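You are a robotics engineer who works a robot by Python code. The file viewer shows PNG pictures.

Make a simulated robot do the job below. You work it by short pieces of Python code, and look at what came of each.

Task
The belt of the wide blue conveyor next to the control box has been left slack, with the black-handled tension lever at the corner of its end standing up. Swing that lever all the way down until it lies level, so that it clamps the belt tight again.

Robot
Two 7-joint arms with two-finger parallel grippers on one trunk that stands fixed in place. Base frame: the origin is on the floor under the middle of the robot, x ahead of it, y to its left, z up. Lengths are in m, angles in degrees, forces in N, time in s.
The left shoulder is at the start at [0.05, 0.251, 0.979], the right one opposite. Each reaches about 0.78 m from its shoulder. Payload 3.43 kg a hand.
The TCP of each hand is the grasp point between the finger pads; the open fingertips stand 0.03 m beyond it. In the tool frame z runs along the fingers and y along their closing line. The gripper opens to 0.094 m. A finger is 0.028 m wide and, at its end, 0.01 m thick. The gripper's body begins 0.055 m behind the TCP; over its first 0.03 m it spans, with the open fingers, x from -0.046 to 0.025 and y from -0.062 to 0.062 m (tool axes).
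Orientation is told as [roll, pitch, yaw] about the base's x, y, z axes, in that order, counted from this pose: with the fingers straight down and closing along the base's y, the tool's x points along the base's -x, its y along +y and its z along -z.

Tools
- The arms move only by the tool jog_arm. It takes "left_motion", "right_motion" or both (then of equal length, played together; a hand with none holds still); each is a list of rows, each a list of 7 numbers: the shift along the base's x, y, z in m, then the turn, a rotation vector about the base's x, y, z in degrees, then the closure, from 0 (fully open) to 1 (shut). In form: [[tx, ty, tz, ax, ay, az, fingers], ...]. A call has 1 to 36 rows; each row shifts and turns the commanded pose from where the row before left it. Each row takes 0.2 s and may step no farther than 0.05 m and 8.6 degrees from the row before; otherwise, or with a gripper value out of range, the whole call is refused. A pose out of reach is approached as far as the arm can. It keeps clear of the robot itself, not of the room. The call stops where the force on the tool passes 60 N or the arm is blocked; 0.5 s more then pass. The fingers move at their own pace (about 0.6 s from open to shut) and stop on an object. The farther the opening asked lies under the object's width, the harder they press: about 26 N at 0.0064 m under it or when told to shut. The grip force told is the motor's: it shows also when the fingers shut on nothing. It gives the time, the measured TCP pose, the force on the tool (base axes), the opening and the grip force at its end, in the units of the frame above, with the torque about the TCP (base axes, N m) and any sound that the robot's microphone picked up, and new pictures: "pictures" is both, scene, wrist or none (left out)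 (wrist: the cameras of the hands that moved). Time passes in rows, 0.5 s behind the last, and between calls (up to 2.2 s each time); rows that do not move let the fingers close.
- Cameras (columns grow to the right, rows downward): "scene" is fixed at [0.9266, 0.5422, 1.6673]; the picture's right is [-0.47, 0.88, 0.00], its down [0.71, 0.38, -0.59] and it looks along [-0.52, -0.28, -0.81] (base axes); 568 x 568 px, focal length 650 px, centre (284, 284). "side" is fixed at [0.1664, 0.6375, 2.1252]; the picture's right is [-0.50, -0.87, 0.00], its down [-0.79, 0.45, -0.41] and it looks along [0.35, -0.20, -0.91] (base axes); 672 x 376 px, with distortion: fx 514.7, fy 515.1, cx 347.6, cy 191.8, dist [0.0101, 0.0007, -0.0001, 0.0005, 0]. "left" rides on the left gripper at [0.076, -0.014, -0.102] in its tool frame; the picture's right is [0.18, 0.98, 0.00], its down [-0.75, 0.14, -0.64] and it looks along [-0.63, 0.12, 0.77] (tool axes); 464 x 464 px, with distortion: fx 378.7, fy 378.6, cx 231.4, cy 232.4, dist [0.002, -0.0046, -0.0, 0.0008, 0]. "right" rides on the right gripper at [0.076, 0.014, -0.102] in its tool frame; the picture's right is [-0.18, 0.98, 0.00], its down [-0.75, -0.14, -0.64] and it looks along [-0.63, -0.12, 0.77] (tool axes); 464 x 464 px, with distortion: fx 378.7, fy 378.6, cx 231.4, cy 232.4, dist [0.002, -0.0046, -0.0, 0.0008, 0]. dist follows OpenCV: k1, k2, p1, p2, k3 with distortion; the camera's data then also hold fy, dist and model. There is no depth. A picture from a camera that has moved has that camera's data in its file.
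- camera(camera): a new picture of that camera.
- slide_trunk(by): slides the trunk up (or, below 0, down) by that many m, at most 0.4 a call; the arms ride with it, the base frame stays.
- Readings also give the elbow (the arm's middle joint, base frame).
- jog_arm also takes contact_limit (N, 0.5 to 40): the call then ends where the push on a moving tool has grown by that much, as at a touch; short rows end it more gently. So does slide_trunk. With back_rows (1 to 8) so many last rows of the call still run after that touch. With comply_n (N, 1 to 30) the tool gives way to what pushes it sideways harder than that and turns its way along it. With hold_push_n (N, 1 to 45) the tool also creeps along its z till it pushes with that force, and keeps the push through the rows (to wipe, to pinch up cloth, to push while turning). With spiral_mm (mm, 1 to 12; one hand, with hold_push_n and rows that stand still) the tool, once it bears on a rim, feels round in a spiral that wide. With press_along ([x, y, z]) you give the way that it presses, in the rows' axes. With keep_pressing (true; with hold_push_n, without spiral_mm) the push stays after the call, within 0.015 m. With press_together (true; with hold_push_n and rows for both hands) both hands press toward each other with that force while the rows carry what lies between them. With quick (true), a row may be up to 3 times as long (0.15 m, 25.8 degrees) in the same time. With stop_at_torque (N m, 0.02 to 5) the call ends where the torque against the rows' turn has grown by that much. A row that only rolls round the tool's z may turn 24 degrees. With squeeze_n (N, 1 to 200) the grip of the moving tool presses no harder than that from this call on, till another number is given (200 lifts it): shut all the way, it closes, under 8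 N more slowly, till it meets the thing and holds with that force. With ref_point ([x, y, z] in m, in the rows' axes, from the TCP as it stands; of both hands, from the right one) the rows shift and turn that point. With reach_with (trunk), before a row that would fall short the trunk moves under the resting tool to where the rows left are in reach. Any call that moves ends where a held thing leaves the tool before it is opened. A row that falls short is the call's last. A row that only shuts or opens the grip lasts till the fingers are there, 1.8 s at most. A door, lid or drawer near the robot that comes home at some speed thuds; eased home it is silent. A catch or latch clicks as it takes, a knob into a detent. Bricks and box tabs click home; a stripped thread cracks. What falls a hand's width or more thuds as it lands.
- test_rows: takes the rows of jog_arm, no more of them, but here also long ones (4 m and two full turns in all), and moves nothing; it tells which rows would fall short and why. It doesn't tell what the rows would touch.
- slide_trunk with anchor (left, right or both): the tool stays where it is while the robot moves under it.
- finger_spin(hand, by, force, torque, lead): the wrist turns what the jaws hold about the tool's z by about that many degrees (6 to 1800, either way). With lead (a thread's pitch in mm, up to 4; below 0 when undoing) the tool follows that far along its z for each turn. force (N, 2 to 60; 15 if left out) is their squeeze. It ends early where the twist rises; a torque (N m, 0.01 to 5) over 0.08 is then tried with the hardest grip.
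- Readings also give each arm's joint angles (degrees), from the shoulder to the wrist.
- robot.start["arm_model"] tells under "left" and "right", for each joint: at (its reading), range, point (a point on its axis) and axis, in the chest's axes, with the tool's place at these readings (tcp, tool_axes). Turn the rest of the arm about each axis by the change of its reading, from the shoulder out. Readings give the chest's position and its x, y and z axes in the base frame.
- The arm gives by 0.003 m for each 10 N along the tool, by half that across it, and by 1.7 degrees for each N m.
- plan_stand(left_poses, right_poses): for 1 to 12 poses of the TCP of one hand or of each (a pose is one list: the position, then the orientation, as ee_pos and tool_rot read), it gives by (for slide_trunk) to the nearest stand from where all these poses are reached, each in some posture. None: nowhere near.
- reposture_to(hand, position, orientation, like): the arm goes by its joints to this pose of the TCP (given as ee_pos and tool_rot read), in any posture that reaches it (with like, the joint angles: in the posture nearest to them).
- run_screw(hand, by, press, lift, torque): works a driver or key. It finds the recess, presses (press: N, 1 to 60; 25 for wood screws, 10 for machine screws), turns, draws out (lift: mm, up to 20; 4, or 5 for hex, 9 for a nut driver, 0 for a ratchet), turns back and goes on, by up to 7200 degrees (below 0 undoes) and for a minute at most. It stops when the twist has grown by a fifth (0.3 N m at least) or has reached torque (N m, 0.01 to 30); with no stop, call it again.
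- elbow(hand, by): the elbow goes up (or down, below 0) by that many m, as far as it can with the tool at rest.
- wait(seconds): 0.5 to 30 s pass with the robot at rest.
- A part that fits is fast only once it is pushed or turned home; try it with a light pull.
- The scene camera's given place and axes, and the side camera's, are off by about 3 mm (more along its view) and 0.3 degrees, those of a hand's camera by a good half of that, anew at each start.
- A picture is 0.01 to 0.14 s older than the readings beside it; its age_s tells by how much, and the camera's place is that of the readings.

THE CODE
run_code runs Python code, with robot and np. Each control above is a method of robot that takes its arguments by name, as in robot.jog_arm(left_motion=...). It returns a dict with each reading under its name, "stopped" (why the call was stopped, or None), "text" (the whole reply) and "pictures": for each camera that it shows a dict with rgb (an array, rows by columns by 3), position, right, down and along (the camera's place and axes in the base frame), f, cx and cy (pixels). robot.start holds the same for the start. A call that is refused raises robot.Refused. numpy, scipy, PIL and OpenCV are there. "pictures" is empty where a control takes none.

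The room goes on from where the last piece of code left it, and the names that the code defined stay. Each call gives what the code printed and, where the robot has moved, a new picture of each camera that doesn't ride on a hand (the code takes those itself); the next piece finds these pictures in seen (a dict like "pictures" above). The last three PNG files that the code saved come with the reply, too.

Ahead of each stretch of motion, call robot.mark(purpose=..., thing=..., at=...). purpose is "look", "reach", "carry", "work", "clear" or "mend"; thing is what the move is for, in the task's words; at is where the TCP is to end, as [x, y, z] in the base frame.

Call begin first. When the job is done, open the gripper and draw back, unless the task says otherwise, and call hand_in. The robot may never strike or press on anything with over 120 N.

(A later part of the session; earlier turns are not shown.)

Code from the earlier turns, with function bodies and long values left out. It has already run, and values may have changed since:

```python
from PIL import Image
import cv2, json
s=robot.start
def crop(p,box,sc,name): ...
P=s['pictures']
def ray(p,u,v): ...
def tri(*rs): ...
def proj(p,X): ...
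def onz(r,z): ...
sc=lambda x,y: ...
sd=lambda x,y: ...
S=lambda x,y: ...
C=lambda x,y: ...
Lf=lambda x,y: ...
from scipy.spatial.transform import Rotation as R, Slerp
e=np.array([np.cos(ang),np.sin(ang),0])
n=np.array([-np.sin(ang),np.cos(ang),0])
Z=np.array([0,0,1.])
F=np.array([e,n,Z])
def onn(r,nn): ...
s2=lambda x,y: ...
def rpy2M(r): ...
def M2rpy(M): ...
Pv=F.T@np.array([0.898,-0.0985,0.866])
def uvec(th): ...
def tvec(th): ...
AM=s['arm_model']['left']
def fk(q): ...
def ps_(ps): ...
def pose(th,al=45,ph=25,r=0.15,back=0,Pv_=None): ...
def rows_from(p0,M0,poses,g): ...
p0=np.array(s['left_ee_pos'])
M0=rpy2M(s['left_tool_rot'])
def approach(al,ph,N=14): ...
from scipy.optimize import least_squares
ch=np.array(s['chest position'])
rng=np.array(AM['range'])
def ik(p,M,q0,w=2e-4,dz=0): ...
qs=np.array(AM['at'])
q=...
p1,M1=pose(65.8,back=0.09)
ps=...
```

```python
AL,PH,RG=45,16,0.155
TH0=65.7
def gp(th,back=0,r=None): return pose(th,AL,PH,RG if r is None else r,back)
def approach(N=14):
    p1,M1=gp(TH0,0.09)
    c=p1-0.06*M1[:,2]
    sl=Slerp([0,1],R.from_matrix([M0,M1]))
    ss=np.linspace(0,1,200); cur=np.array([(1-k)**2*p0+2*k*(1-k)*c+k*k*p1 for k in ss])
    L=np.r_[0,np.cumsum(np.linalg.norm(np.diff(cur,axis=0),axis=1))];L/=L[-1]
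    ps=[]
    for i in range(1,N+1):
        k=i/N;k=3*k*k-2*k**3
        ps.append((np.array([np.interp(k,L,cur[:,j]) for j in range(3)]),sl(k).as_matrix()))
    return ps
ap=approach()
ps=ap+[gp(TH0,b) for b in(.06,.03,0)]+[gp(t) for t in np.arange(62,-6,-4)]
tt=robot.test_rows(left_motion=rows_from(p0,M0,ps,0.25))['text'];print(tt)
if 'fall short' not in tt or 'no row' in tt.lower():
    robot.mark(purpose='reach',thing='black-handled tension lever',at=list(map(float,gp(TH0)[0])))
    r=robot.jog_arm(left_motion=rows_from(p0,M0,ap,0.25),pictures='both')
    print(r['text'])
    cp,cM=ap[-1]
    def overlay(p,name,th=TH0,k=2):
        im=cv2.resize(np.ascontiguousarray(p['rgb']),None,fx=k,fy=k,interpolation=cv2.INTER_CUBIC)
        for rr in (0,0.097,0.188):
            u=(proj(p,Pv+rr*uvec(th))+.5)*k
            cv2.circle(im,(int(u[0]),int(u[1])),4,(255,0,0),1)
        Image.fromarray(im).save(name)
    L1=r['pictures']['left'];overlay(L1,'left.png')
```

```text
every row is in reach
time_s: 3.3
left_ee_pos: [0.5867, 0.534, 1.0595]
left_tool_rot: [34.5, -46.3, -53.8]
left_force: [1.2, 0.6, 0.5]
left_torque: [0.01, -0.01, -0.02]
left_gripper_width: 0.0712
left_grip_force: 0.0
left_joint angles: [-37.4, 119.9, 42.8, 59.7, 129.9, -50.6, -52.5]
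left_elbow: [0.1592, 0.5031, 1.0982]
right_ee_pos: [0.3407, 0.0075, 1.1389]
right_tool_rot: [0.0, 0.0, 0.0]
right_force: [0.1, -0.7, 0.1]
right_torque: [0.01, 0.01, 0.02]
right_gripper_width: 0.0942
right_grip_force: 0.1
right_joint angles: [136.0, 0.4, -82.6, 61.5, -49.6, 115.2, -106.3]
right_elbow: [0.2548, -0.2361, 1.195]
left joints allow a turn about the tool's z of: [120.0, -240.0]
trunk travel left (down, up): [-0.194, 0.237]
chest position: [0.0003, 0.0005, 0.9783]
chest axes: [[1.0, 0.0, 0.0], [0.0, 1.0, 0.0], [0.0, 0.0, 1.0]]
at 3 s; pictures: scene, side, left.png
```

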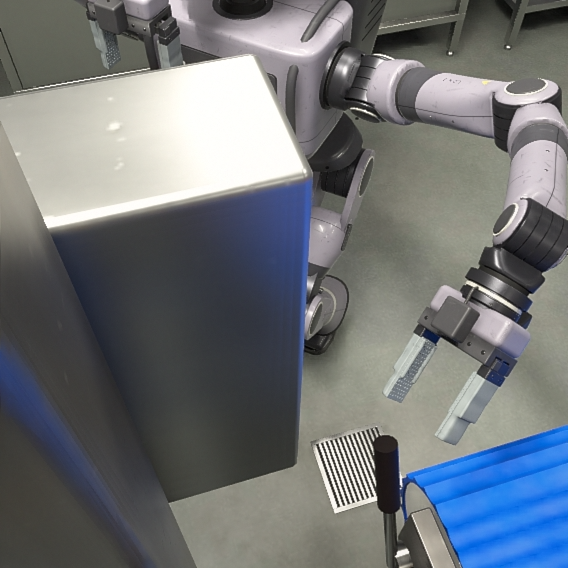

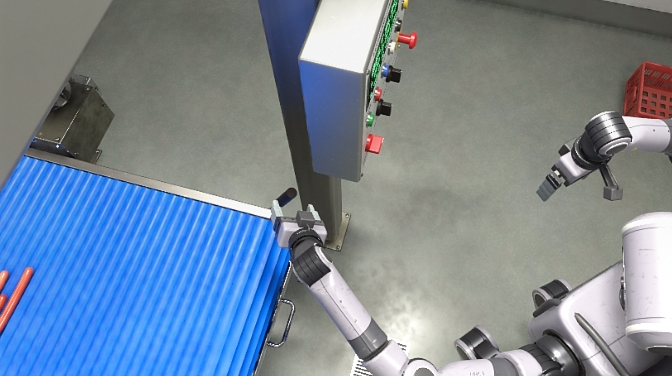

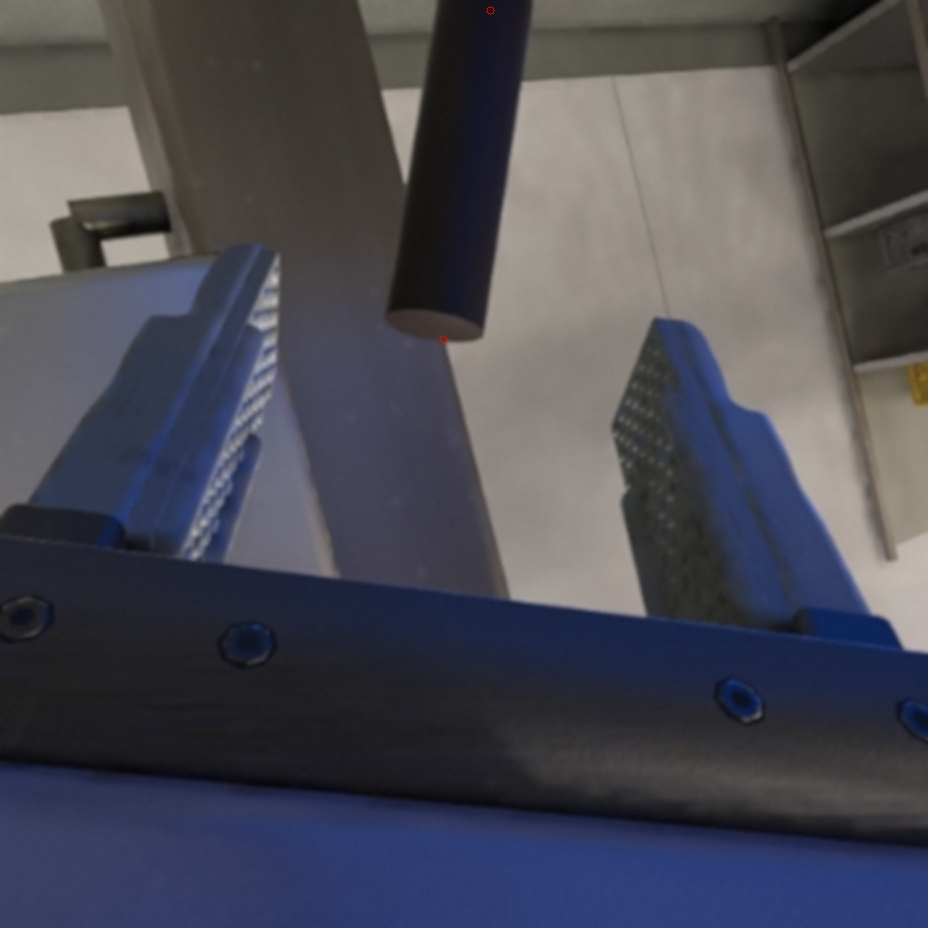

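```python
H=lambda x,y:ray(L1,x/2-.5,y/2-.5)
for rs in ([H(435,325),sc(275,205)],[H(435,325),sd(495,262)],[H(435,325),sc(275,205),sd(495,262)]):
    X,er=tri(*rs);print(F@X,er)
# lever direction from the planes through its centre line in two views
n1=np.cross(H(435,325)[1],H(484.5,0)[1]); n2=np.cross(sc(275,205)[1],s2(300,750)[1])
d=np.cross(n1,n2);d/=np.linalg.norm(d);d*=np.sign(d[2]);print(F@d,np.degrees(np.arctan2(d[2],-d@e)))
print('dia',np.linalg.norm(H(387,318)[1]-H(484,333)[1])*np.linalg.norm(X-L1['position']))
pm=np.array(r['left_ee_pos']);Mm=rpy2M(r['left_tool_rot'])
for nm,box,k in(('scene',(360,350,490,480),7),('side',(255,175,335,255),11)):
    p=r['pictures'][nm]
    im=np.array(Image.fromarray(p['rgb']).crop(box).resize(((box[2]-box[0])*k,(box[3]-box[1])*k),Image.BICUBIC))
    for sy in(-1,1):
        for sx in(-1,1):
            u=(proj(p,pm+Mm@[sx*.014,sy*.0356,.03])+.5-box[:2])*k
            cv2.circle(im,(int(u[0]),int(u[1])),4,(255,0,0),1)
    Image.fromarray(im).save(nm+'_c.png')
```

```text
[ 0.8192 -0.0974  1.0332] [0.0003890360033149407, 0.00038903600331508117]
[ 0.821  -0.1002  1.033 ] [0.0008640657304593873, 0.000864065730459461]
[ 0.8203 -0.0985  1.0341] [0.001280109055715893, 0.0010799547886339478, 0.0014526572633176364]
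[-0.4228  0.0102  0.9061] 64.98460146298099
dia 0.02499198689184576
Traceback (most recent call last):
  File "code11", line 11, in <module>
    p=r['pictures'][nm]
      ~~~~~~~~~~~~~^^^^
KeyError: 'side'
at 3 s; pictures: scene_c.png
```

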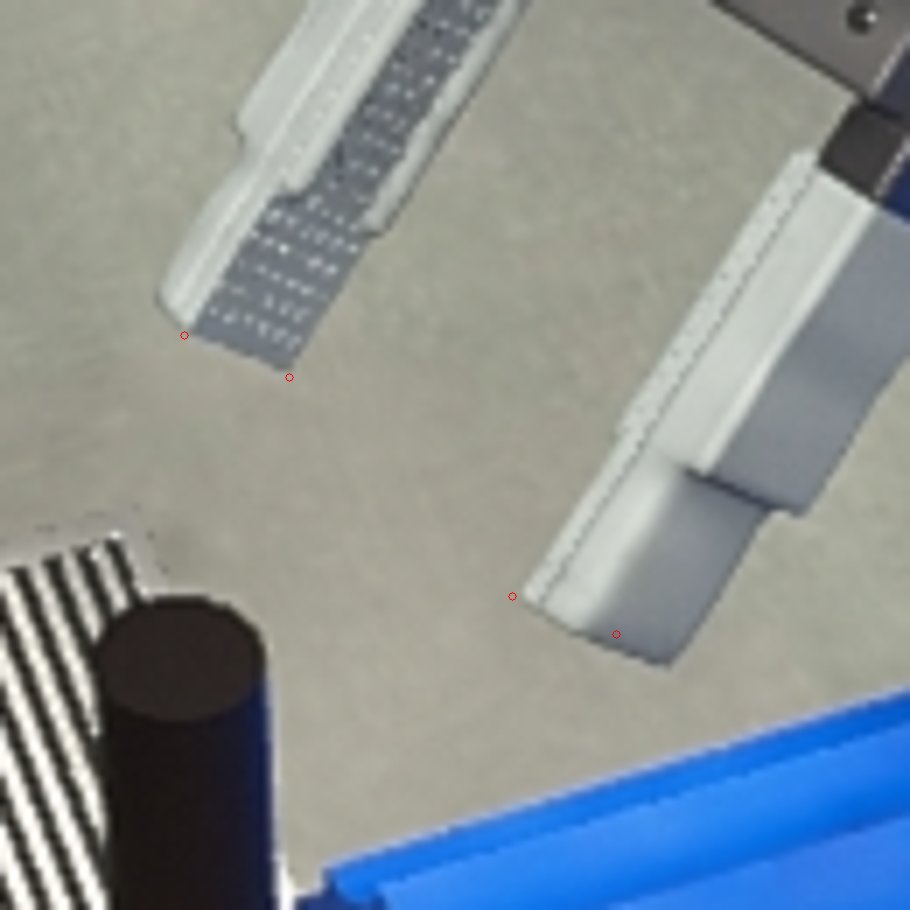

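```python
TH0=65.0; LL=0.183; RG=0.152
top=F.T@np.array([0.8198,-0.098,1.0335])
Pv=top-LL*uvec(TH0); print(F@Pv)
ps=[gp(TH0,b) for b in(.078,.056,.032,.012,.002,0,0)]+[gp(TH0)]
g=[.25]*5+[.3,.3,1]
print(robot.test_rows(left_motion=rows_from(cp,cM,ps+[gp(t) for t in np.arange(62,-6,-3)],.25))['text'])
robot.mark(purpose='reach',thing='black-handled tension lever',at=list(map(float,gp(TH0)[0])))
r=robot.jog_arm(left_motion=rows_from(cp,cM,ps,g),pictures='both');print(r['text'])
cp,cM=ps[-1]
overlay(r['pictures']['left'],'left.png',TH0)
```

```text
[ 0.8971 -0.098   0.8676]
every row is in reach
time_s: 5.5
left_ee_pos: [0.6565, 0.5204, 1.0058]
left_tool_rot: [35.6, -46.5, -54.8]
left_force: [0.7, 2.0, 0.5]
left_mean force: [0.67, 0.12, 0.29]
left_torque: [-0.03, 0.0, -0.02]
left_gripper_width: 0.0299
left_grip_force: 25.6
left_joint angles: [-57.3, 129.6, 50.5, 44.3, 139.6, -44.8, -61.1]
left_elbow: [0.2281, 0.4687, 1.0752]
right_ee_pos: [0.3407, 0.0076, 1.1389]
right_tool_rot: [0.0, 0.0, 0.0]
right_force: [0.2, 0.2, -0.2]
right_mean force: [-0.18, 0.12, 0.1]
right_torque: [-0.03, -0.01, -0.05]
right_gripper_width: 0.0942
right_grip_force: 0.1
right_joint angles: [136.0, 0.4, -82.6, 61.5, -49.6, 115.2, -106.3]
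right_elbow: [0.2548, -0.2361, 1.195]
left joints allow a turn about the tool's z of: [110.0, -240.0]
trunk travel left (down, up): [-0.194, 0.237]
chest position: [0.0003, 0.0005, 0.9783]
chest axes: [[1.0, 0.0, 0.0], [0.0, 1.0, 0.0], [0.0, 0.0, 1.0]]
at 5 s; pictures: scene, side, left.png
```

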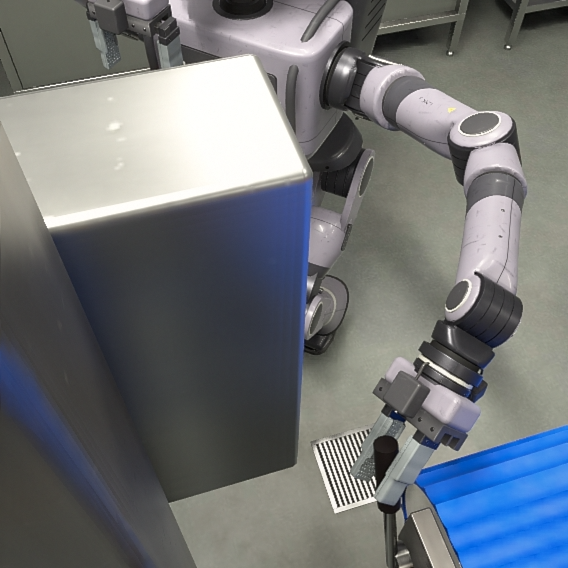

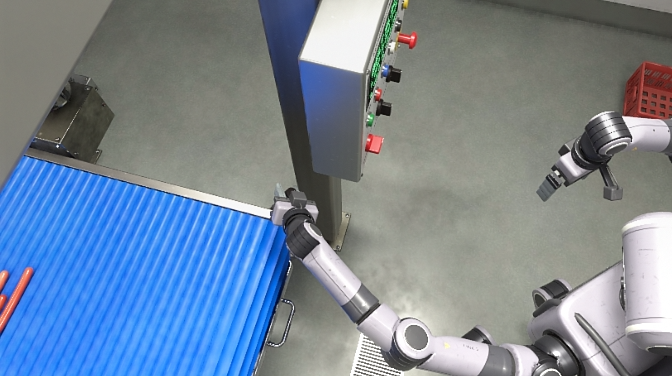

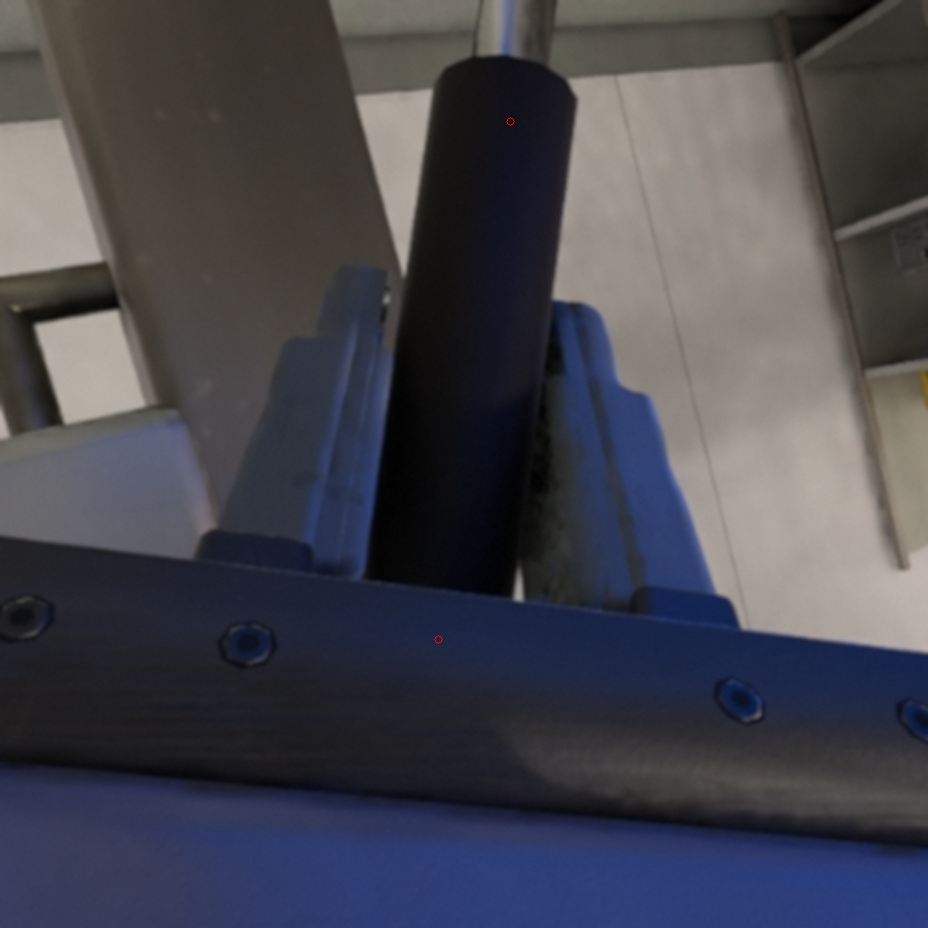

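```python
Lg=r['pictures']['left']
def rep(r,th):
    f=np.array(r.get('left_mean force',r['left_force'])); pm=np.array(r['left_ee_pos']); d=pm-Pv
    print('F rad,tan,n',round(f@uvec(th),1),round(f@tvec(th),1),round(f@n,1),'| angle',round(np.degrees(np.arctan2(d[2],-d@e)),2),'r',round(np.hypot(d[2],d@e),4),'n',round(d@n,4),'| torque',F@np.array(r['left_torque']))
ths=[64,61.5,58,54,50,46,42,38,34,30.5,27.5,25]
ps=[gp(t) for t in ths]
rw=rows_from(cp,cM,ps,1)
tt=robot.test_rows(left_motion=rows_from(cp,cM,ps+[gp(t) for t in np.arange(22,-5,-3)],1))['text'];print(tt)
if 'every row' in tt:
    robot.mark(purpose='work',thing='black-handled tension lever',at=list(map(float,gp(0)[0])))
    r=robot.jog_arm(left_motion=rw,pictures='both');print(r['text']);rep(r,25)
    cp,cM=ps[-1]
    overlay(r['pictures']['left'],'left.png',25)
```

```text
every row is in reach
time_s: 8.2
left_ee_pos: [0.6027, 0.4672, 0.9333]
left_tool_rot: [82.0, -29.1, -84.1]
left_force: [-5.1, -2.1, 2.7]
left_torque: [-0.17, -0.04, 0.14]
left_gripper_width: 0.0299
left_grip_force: 26.3
left_joint angles: [-37.2, 143.1, -8.7, 95.7, 141.0, 39.8, -57.1]
left_elbow: [0.2083, 0.4296, 1.1542]
right_ee_pos: [0.3403, 0.0071, 1.1391]
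right_tool_rot: [0.1, -0.1, 0.0]
right_force: [-0.7, 1.0, 0.2]
right_torque: [-0.04, 0.02, 0.03]
right_gripper_width: 0.0942
right_grip_force: 0.1
right_joint angles: [135.9, 0.3, -82.6, 61.5, -49.6, 115.2, -106.3]
right_elbow: [0.257, -0.236, 1.1954]
left joints allow a turn about the tool's z of: [120.0, -290.0]
trunk travel left (down, up): [-0.194, 0.237]
chest position: [-0.0008, 0.0006, 0.9802]
chest axes: [[1.0, 0.0, 0.001], [0.0, 1.0, 0.0004], [-0.001, -0.0004, 1.0]]
F rad,tan,n 5.8 0.3 2.1 | angle 25.0 r 0.1553 n 0.0009 | torque [-0.1483  0.0922  0.14  ]
at 8 s; pictures: scene, side, left.png
```

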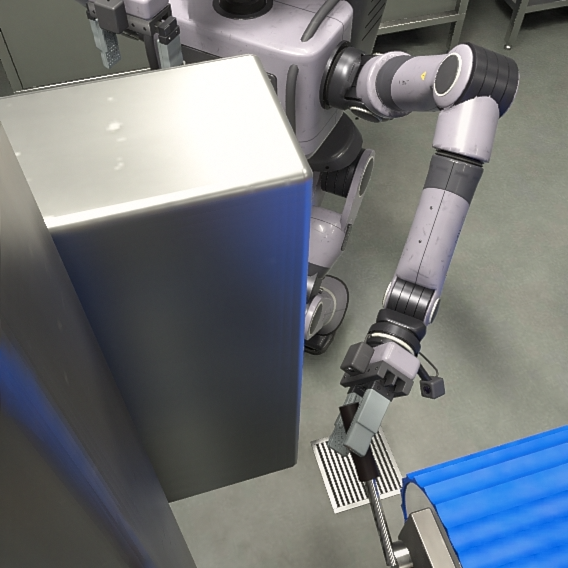

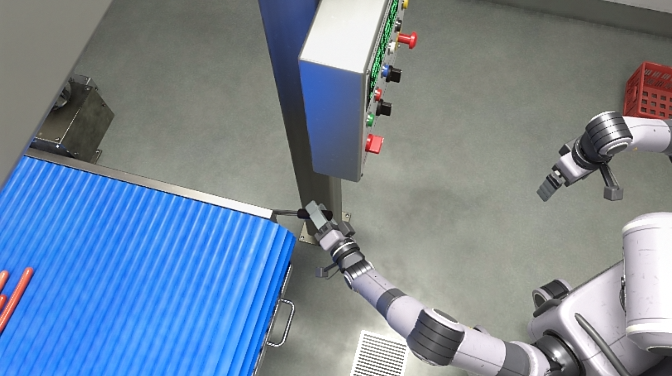

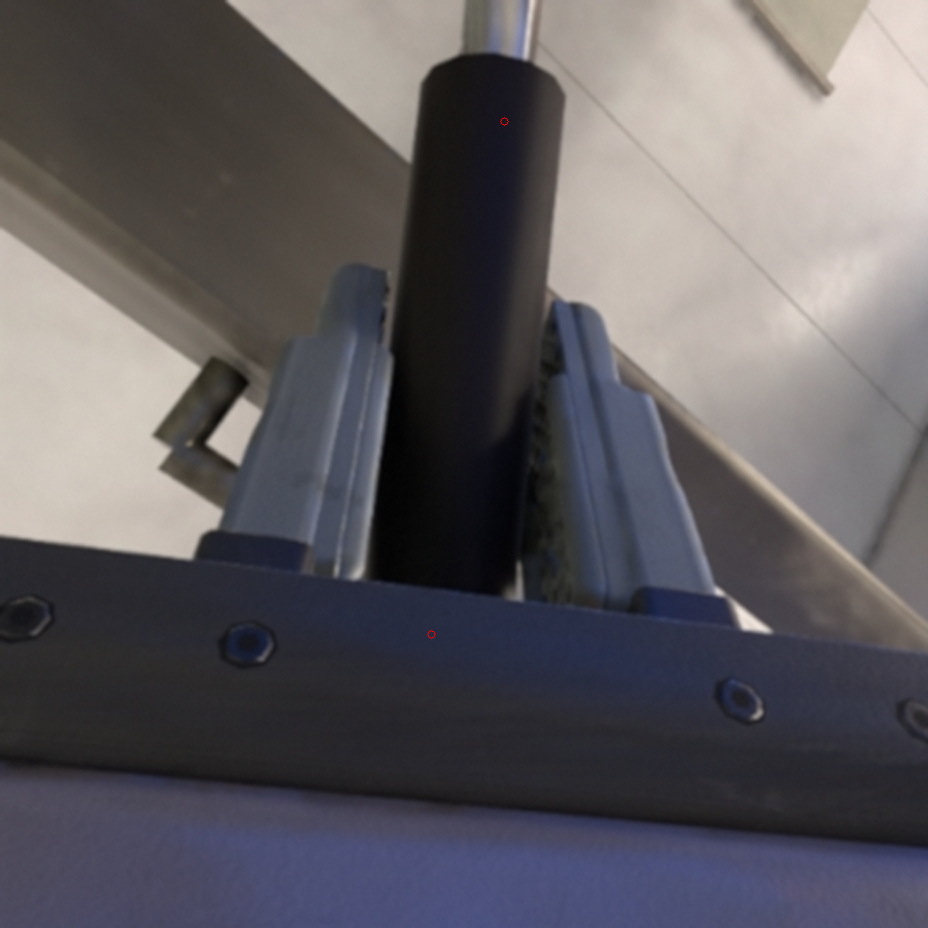

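```python
pA=np.array([0.6565,0.5204,1.0058]);pB=np.array(r['left_ee_pos'])
for L_ in (0.183,0.19,0.195,0.2):
    Q=top-L_*uvec(65)
    a=F@(pA-Q);b=F@(pB-Q)
    print(L_,F@Q,np.hypot(a[0],a[2]).round(4),np.hypot(b[0],b[2]).round(4),np.degrees(np.arctan2(b[2],-b[0])).round(1))
crop(seen['scene'],(330,448,450,568),8,'a.png')
crop(seen['side'],(260,185,340,245),12,'b.png')
```

```text
0.183 [ 0.8971 -0.098   0.8676] 0.1527 0.1553 25.0
0.19 [ 0.9001 -0.098   0.8613] 0.1597 0.1608 26.6
0.195 [ 0.9022 -0.098   0.8568] 0.1647 0.1647 27.7
0.2 [ 0.9043 -0.098   0.8522] 0.1697 0.1687 28.7
at 8 s; pictures: a.png, b.png
```

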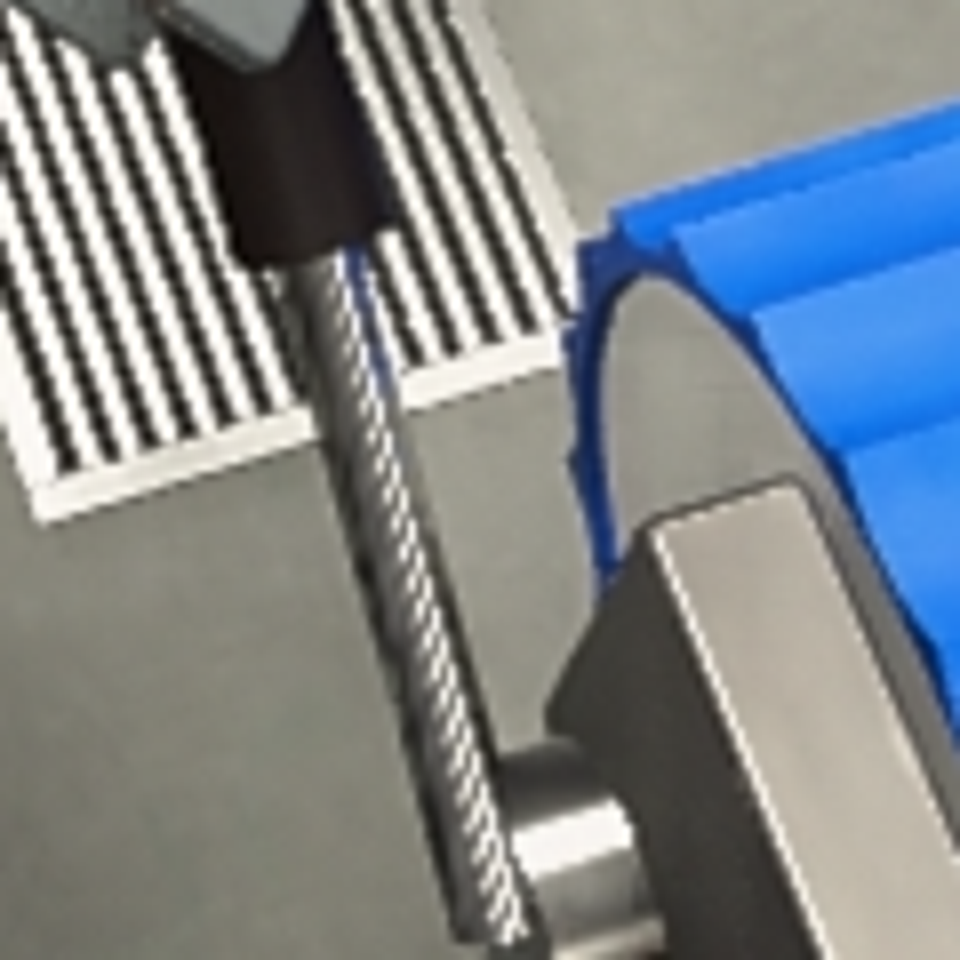

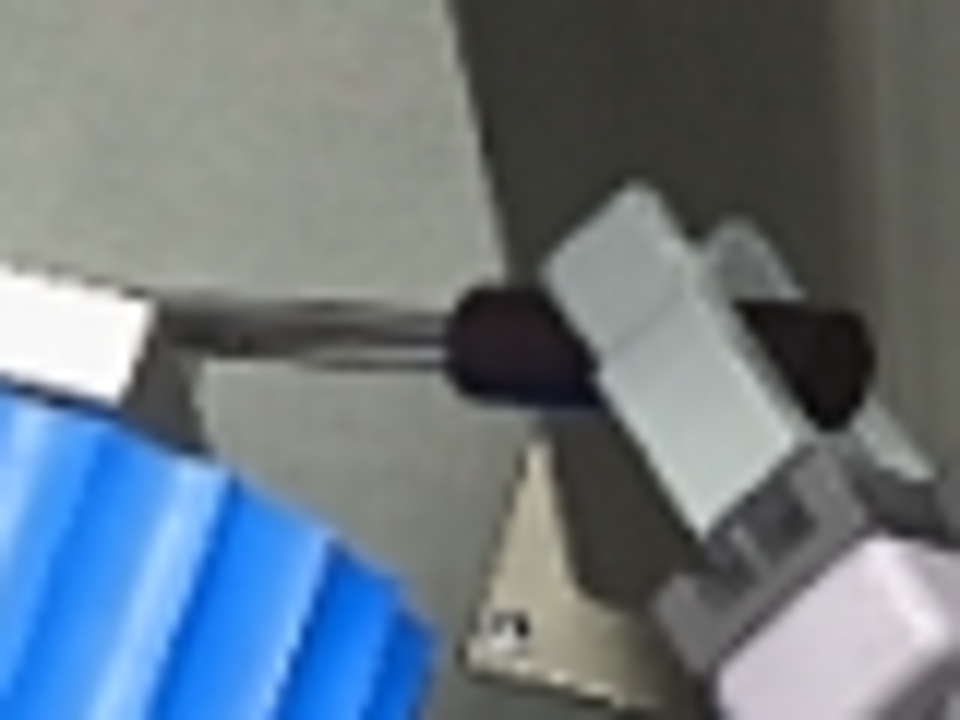

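```python
s3=lambda x,y:ray(P['side'],260+x/12-.5,185+y/12-.5)
a=F@onn(s3(170,317),-0.0985);b=F@onn(s3(520,347),-0.0985);print(a,b,np.degrees(np.arctan2(b[2]-a[2],a[0]-b[0])))
Pv=top-0.1965*uvec(65)+0.0005*n; RG=0.166
def gp2(th,rot): return gp(th)[0],gp(rot)[1]
ths=np.r_[np.arange(26,3,-2.),3,2,1,0,-1,-2,-3]
ps=[gp2(t,max(t-3*max(0,(t-14)/14),-1)) for t in ths]
rw=rows_from(cp,cM,ps,1)
tt=robot.test_rows(left_motion=rw)['text'];print(tt)
if 'every row' in tt:
    robot.mark(purpose='work',thing='black-handled tension lever',at=list(map(float,gp(0)[0])))
    r=robot.jog_arm(left_motion=rw,contact_limit=18,pictures='both');print(r['stopped']);print(r['text']);rep(r,0)
    overlay(r['pictures']['left'],'left.png',0)
```

```text
[ 0.8861 -0.0985  0.8776] [ 0.8034 -0.0985  0.9149] 24.296330971974196
every row is in reach
stopped in row 19 (left hand): the force on the tool changed by as much as was asked; the commanded pose now lies on the row's line, as far along as the tool got
time_s: 13.1
left_ee_pos: [0.5905, 0.4548, 0.8605]
left_tool_rot: [102.6, -11.3, -91.5]
left_force: [2.4, 2.4, 5.3]
left_torque: [-0.22, 0.05, -0.04]
left_gripper_width: 0.0299
left_grip_force: 26.2
left_joint angles: [-62.4, 132.2, 8.2, 91.4, 135.5, 69.8, -86.0]
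left_elbow: [0.2382, 0.4701, 1.0536]
right_ee_pos: [0.3405, 0.008, 1.1386]
right_tool_rot: [0.0, 0.0, 0.0]
right_force: [0.2, 0.2, 0.5]
right_torque: [0.0, -0.03, -0.03]
right_gripper_width: 0.0942
right_grip_force: 0.0
right_joint angles: [135.9, 0.4, -82.6, 61.5, -49.6, 115.2, -106.3]
right_elbow: [0.2529, -0.2346, 1.1926]
left joints allow a turn about the tool's z of: [90.0, -260.0]
trunk travel left (down, up): [-0.195, 0.237]
chest position: [0.0002, -0.0007, 0.9782]
chest axes: [[1.0, 0.0, 0.0001], [0.0, 1.0, 0.0], [-0.0001, 0.0, 1.0]]
heard: click
stopped in row 19 (left hand): the force on the tool changed by as much as was asked; the commanded pose now lies on the row's line, as far along as the tool got
F rad,tan,n -3.4 5.3 -0.0 | angle 1.78 r 0.164 n 0.0003 | torque [-0.1199  0.1911 -0.04  ]
at 13 s; pictures: scene, side, left.png
```

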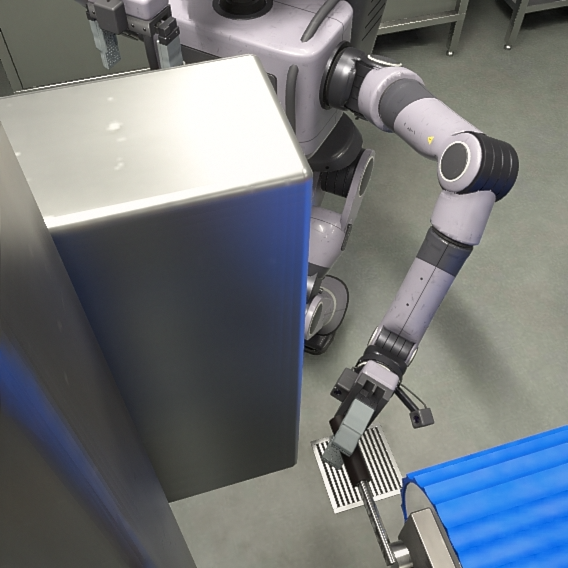

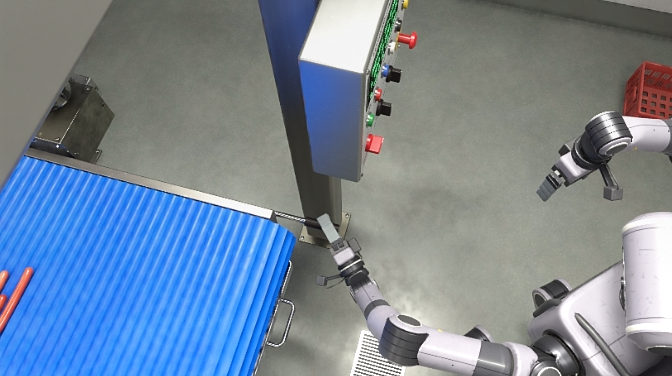

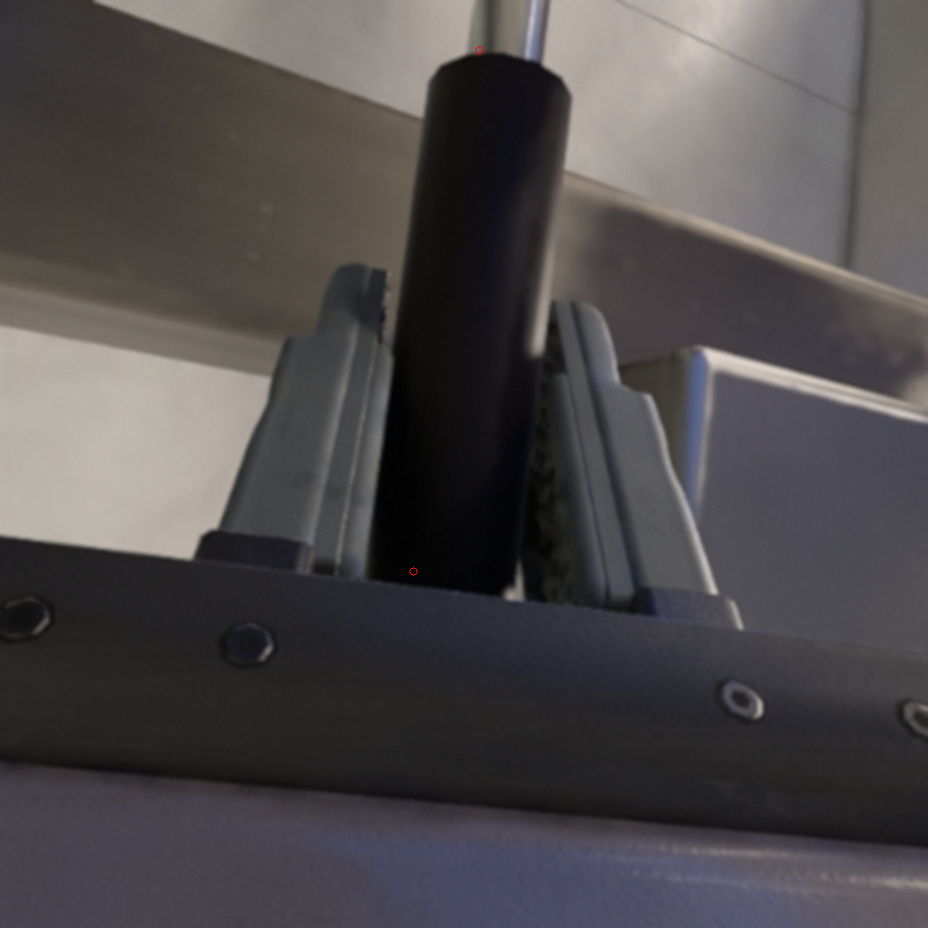

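```python
Le=r['pictures']['left']
def line_angle(p,a,b):
    nn=np.cross(ray(p,a[0]/2-.5,a[1]/2-.5)[1],ray(p,b[0]/2-.5,b[1]/2-.5)[1]); d=np.cross(nn,n); d*=-np.sign(d@e)
    return np.degrees(np.arctan2(d[2],-d@e))
print('start',line_angle(Lg,(504,100),(474,295)),'end',line_angle(Le,(499,100),(474,295)))
m2=np.mean([robot.camera(camera='side')['pictures']['side']['rgb'].astype(float) for i in range(3)],0)
crop({'rgb':(255*(m2/255)**0.7).astype(np.uint8)},(260,190,340,250),12,'b.png')
crop(seen['scene'],(315,408,445,568),6,'a.png')
```

```text
start 64.25285648759875 end -0.24495213227887264
at 13 s; pictures: b.png, a.png
```

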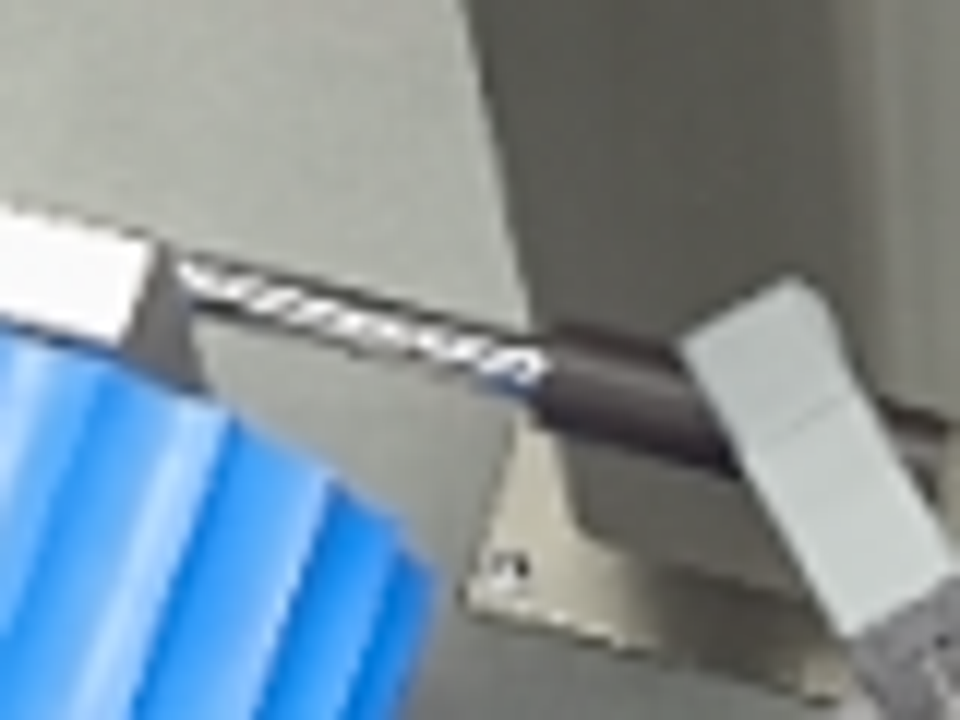

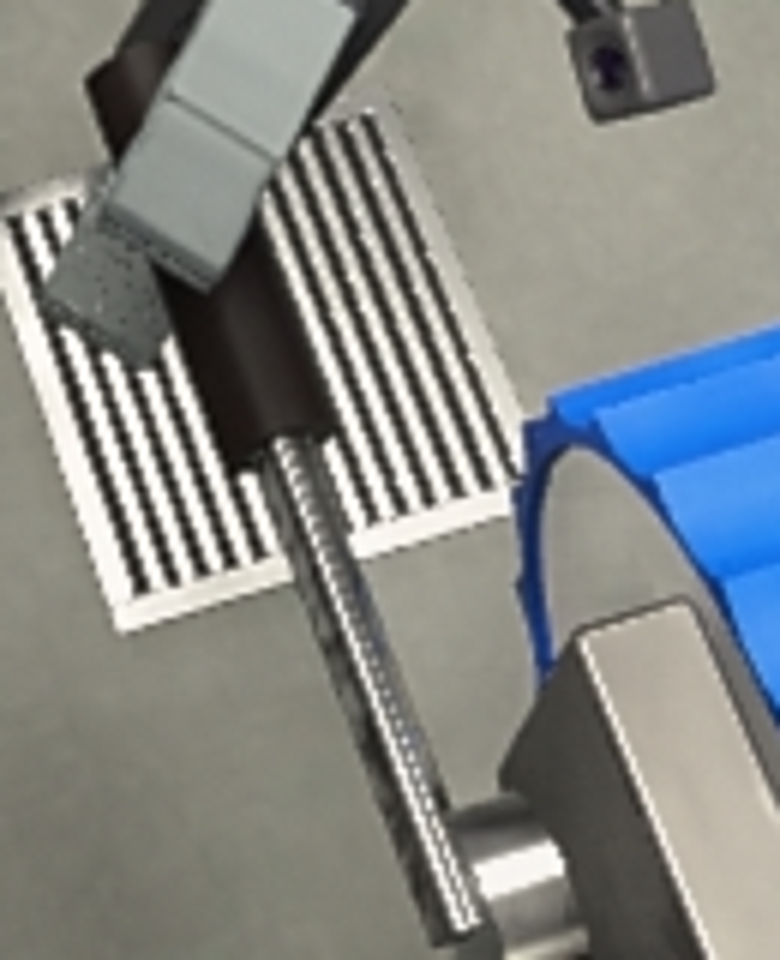

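```python
pm=np.array(r['left_ee_pos']);Mm=rpy2M(r['left_tool_rot'])
zt=Mm[:,2]
ps=[(pm,Mm)]+[(pm-b*zt+up*Z,Mm) for b,up in((.01,0),(.032,.001),(.062,.004),(.092,.010),(.118,.018),(.135,.025),(.14,.027))]
rw=rows_from(pm,Mm,ps,0)
tt=robot.test_rows(left_motion=rw)['text'];print(tt)
if 'every row' in tt:
    robot.mark(purpose='clear',thing='black-handled tension lever',at=list(map(float,ps[-1][0])))
    r=robot.jog_arm(left_motion=rw,pictures='both');print(r['text'])
    Lz=r['pictures']['left'];Image.fromarray(Lz['rgb']).resize((928,928),Image.BICUBIC).save('left.png')
    m2=robot.camera(camera='side')['pictures']['side']['rgb'].astype(float)
    crop({'rgb':(255*(m2/255)**0.7).astype(np.uint8)},(260,190,350,250),10,'b.png')
    crop(robot.camera(camera='scene')['pictures']['scene'],(315,408,445,568),6,'a.png')
```

```text
every row is in reach
time_s: 16.4
left_ee_pos: [0.4525, 0.4499, 0.8553]
left_tool_rot: [102.2, -10.9, -91.4]
left_force: [0.0, 0.1, 0.1]
left_torque: [0.01, 0.0, 0.01]
left_gripper_width: 0.0941
left_grip_force: 0.1
left_joint angles: [-41.8, 120.9, -16.7, 118.1, 123.8, 83.0, -95.2]
left_elbow: [0.1663, 0.5082, 1.0769]
right_ee_pos: [0.3405, 0.0082, 1.1384]
right_tool_rot: [0.0, 0.0, 0.0]
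right_force: [-0.2, 0.1, -0.6]
right_torque: [0.01, 0.01, -0.03]
right_gripper_width: 0.0942
right_grip_force: 0.1
right_joint angles: [135.9, 0.4, -82.6, 61.6, -49.6, 115.1, -106.3]
right_elbow: [0.2554, -0.2334, 1.1963]
left joints allow a turn about the tool's z of: [90.0, -280.0]
trunk travel left (down, up): [-0.194, 0.237]
chest position: [0.0003, -0.0007, 0.9784]
chest axes: [[1.0, 0.0, -0.0001], [0.0, 1.0, 0.0], [0.0001, 0.0, 1.0]]
at 16 s; pictures: scene, side, left.png, b.png, a.png
```

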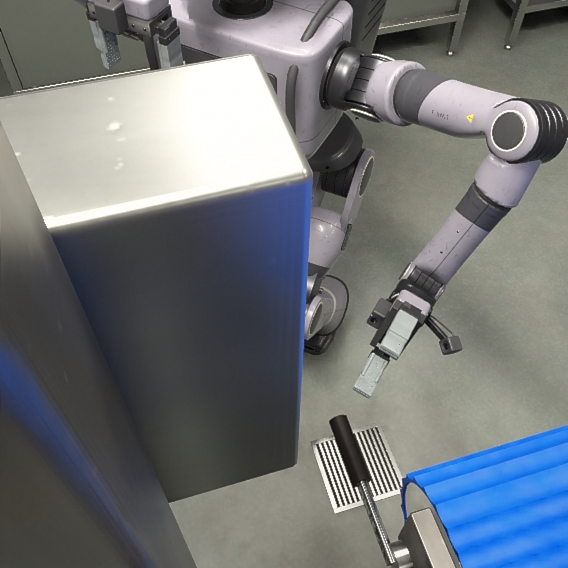

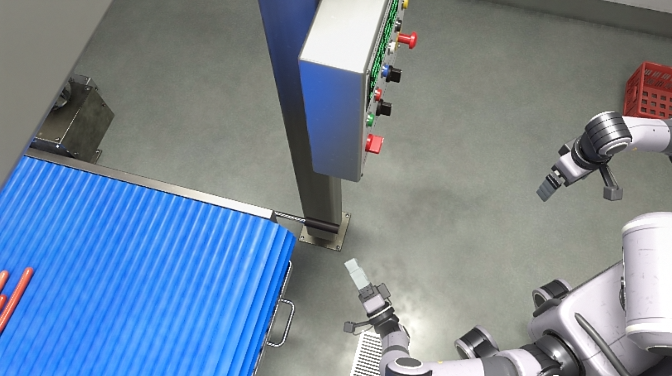

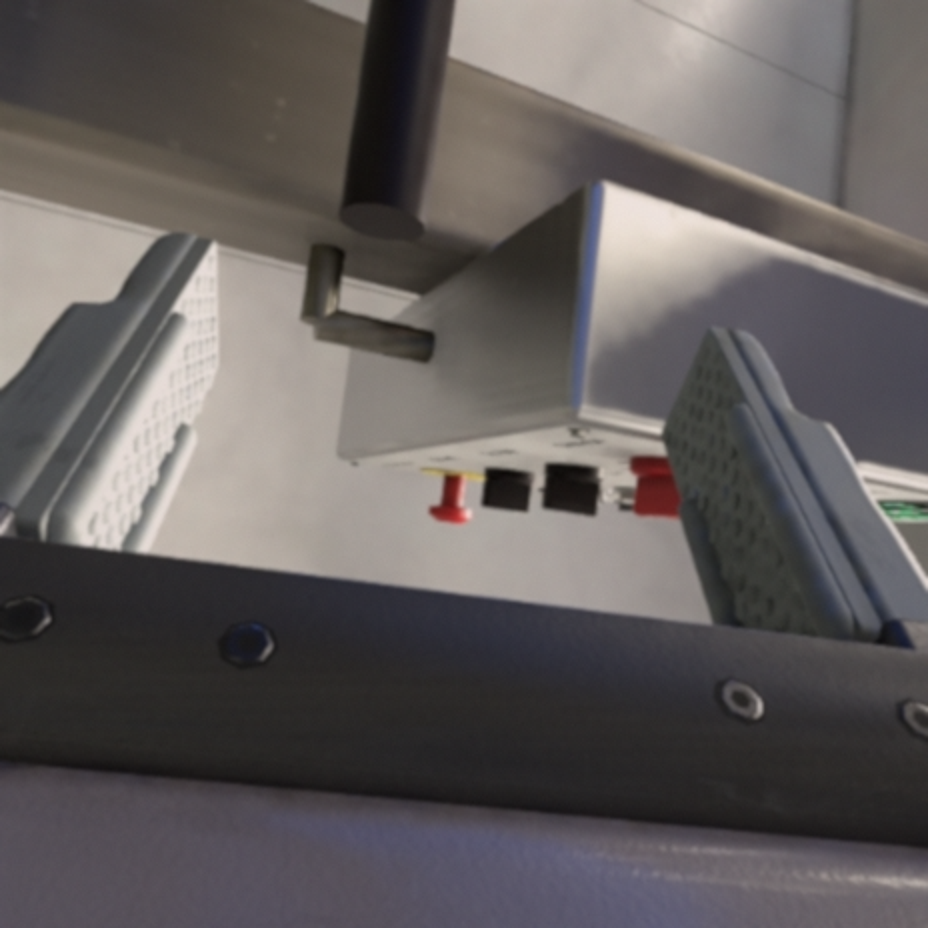

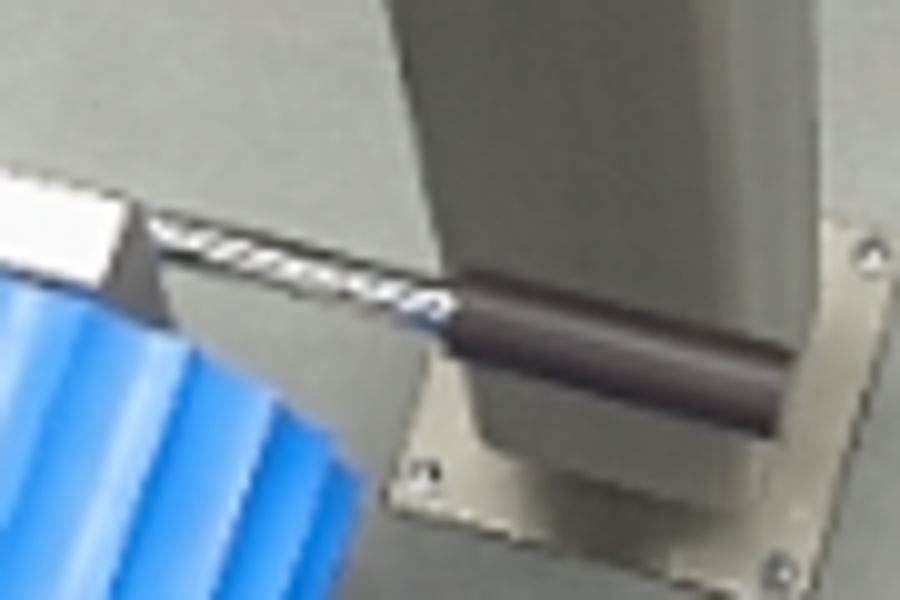

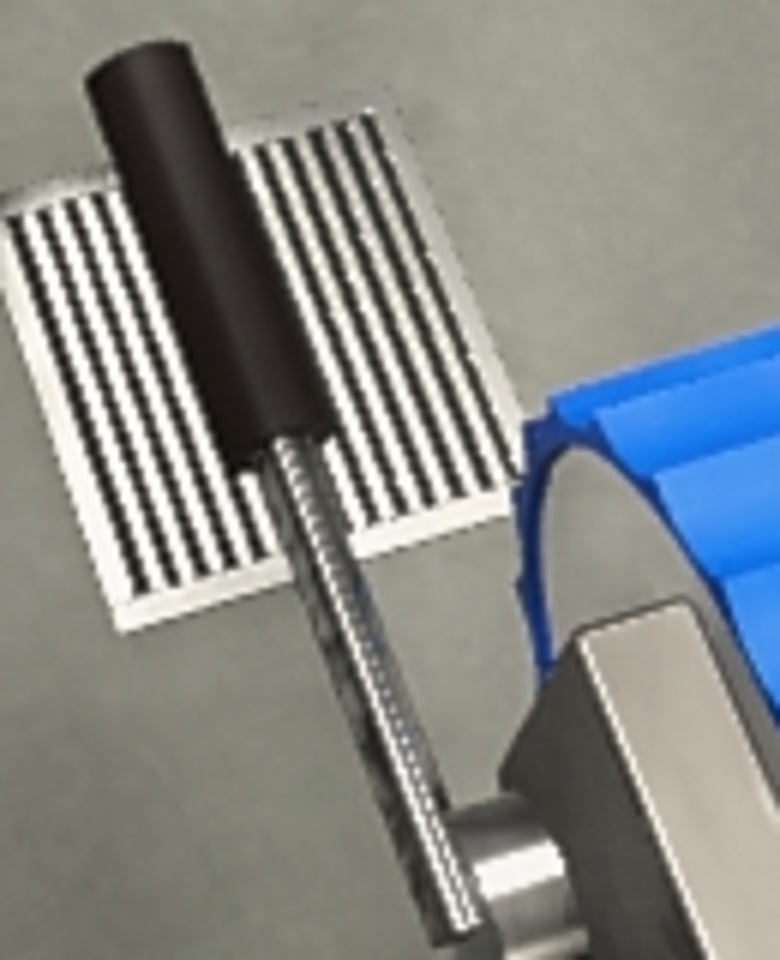

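```python
s4=lambda x,y:ray(P['side'],260+x/10-.5,190+y/10-.5)
s5=lambda x,y:ray(P['scene'],315+x/6-.5,408+y/6-.5)
a=tri(s4(785,396),s5(136,66))[0];b=tri(s4(455,311),s5(285,452))[0]
print(F@a,F@b,np.degrees(np.arcsin((a-b)[2]/np.linalg.norm(a-b))))
print('hand cam',line_angle(Lz,(383,221),(412.5,0)))
```

```text
[ 0.7114 -0.0982  0.8671] [ 0.8012 -0.0982  0.8663] 0.5156334851528259
hand cam 0.15042010545509268
at 16 s; pictures: none, as the robot has not moved
```

Request:
hand_in()

```text
Handed in.
```

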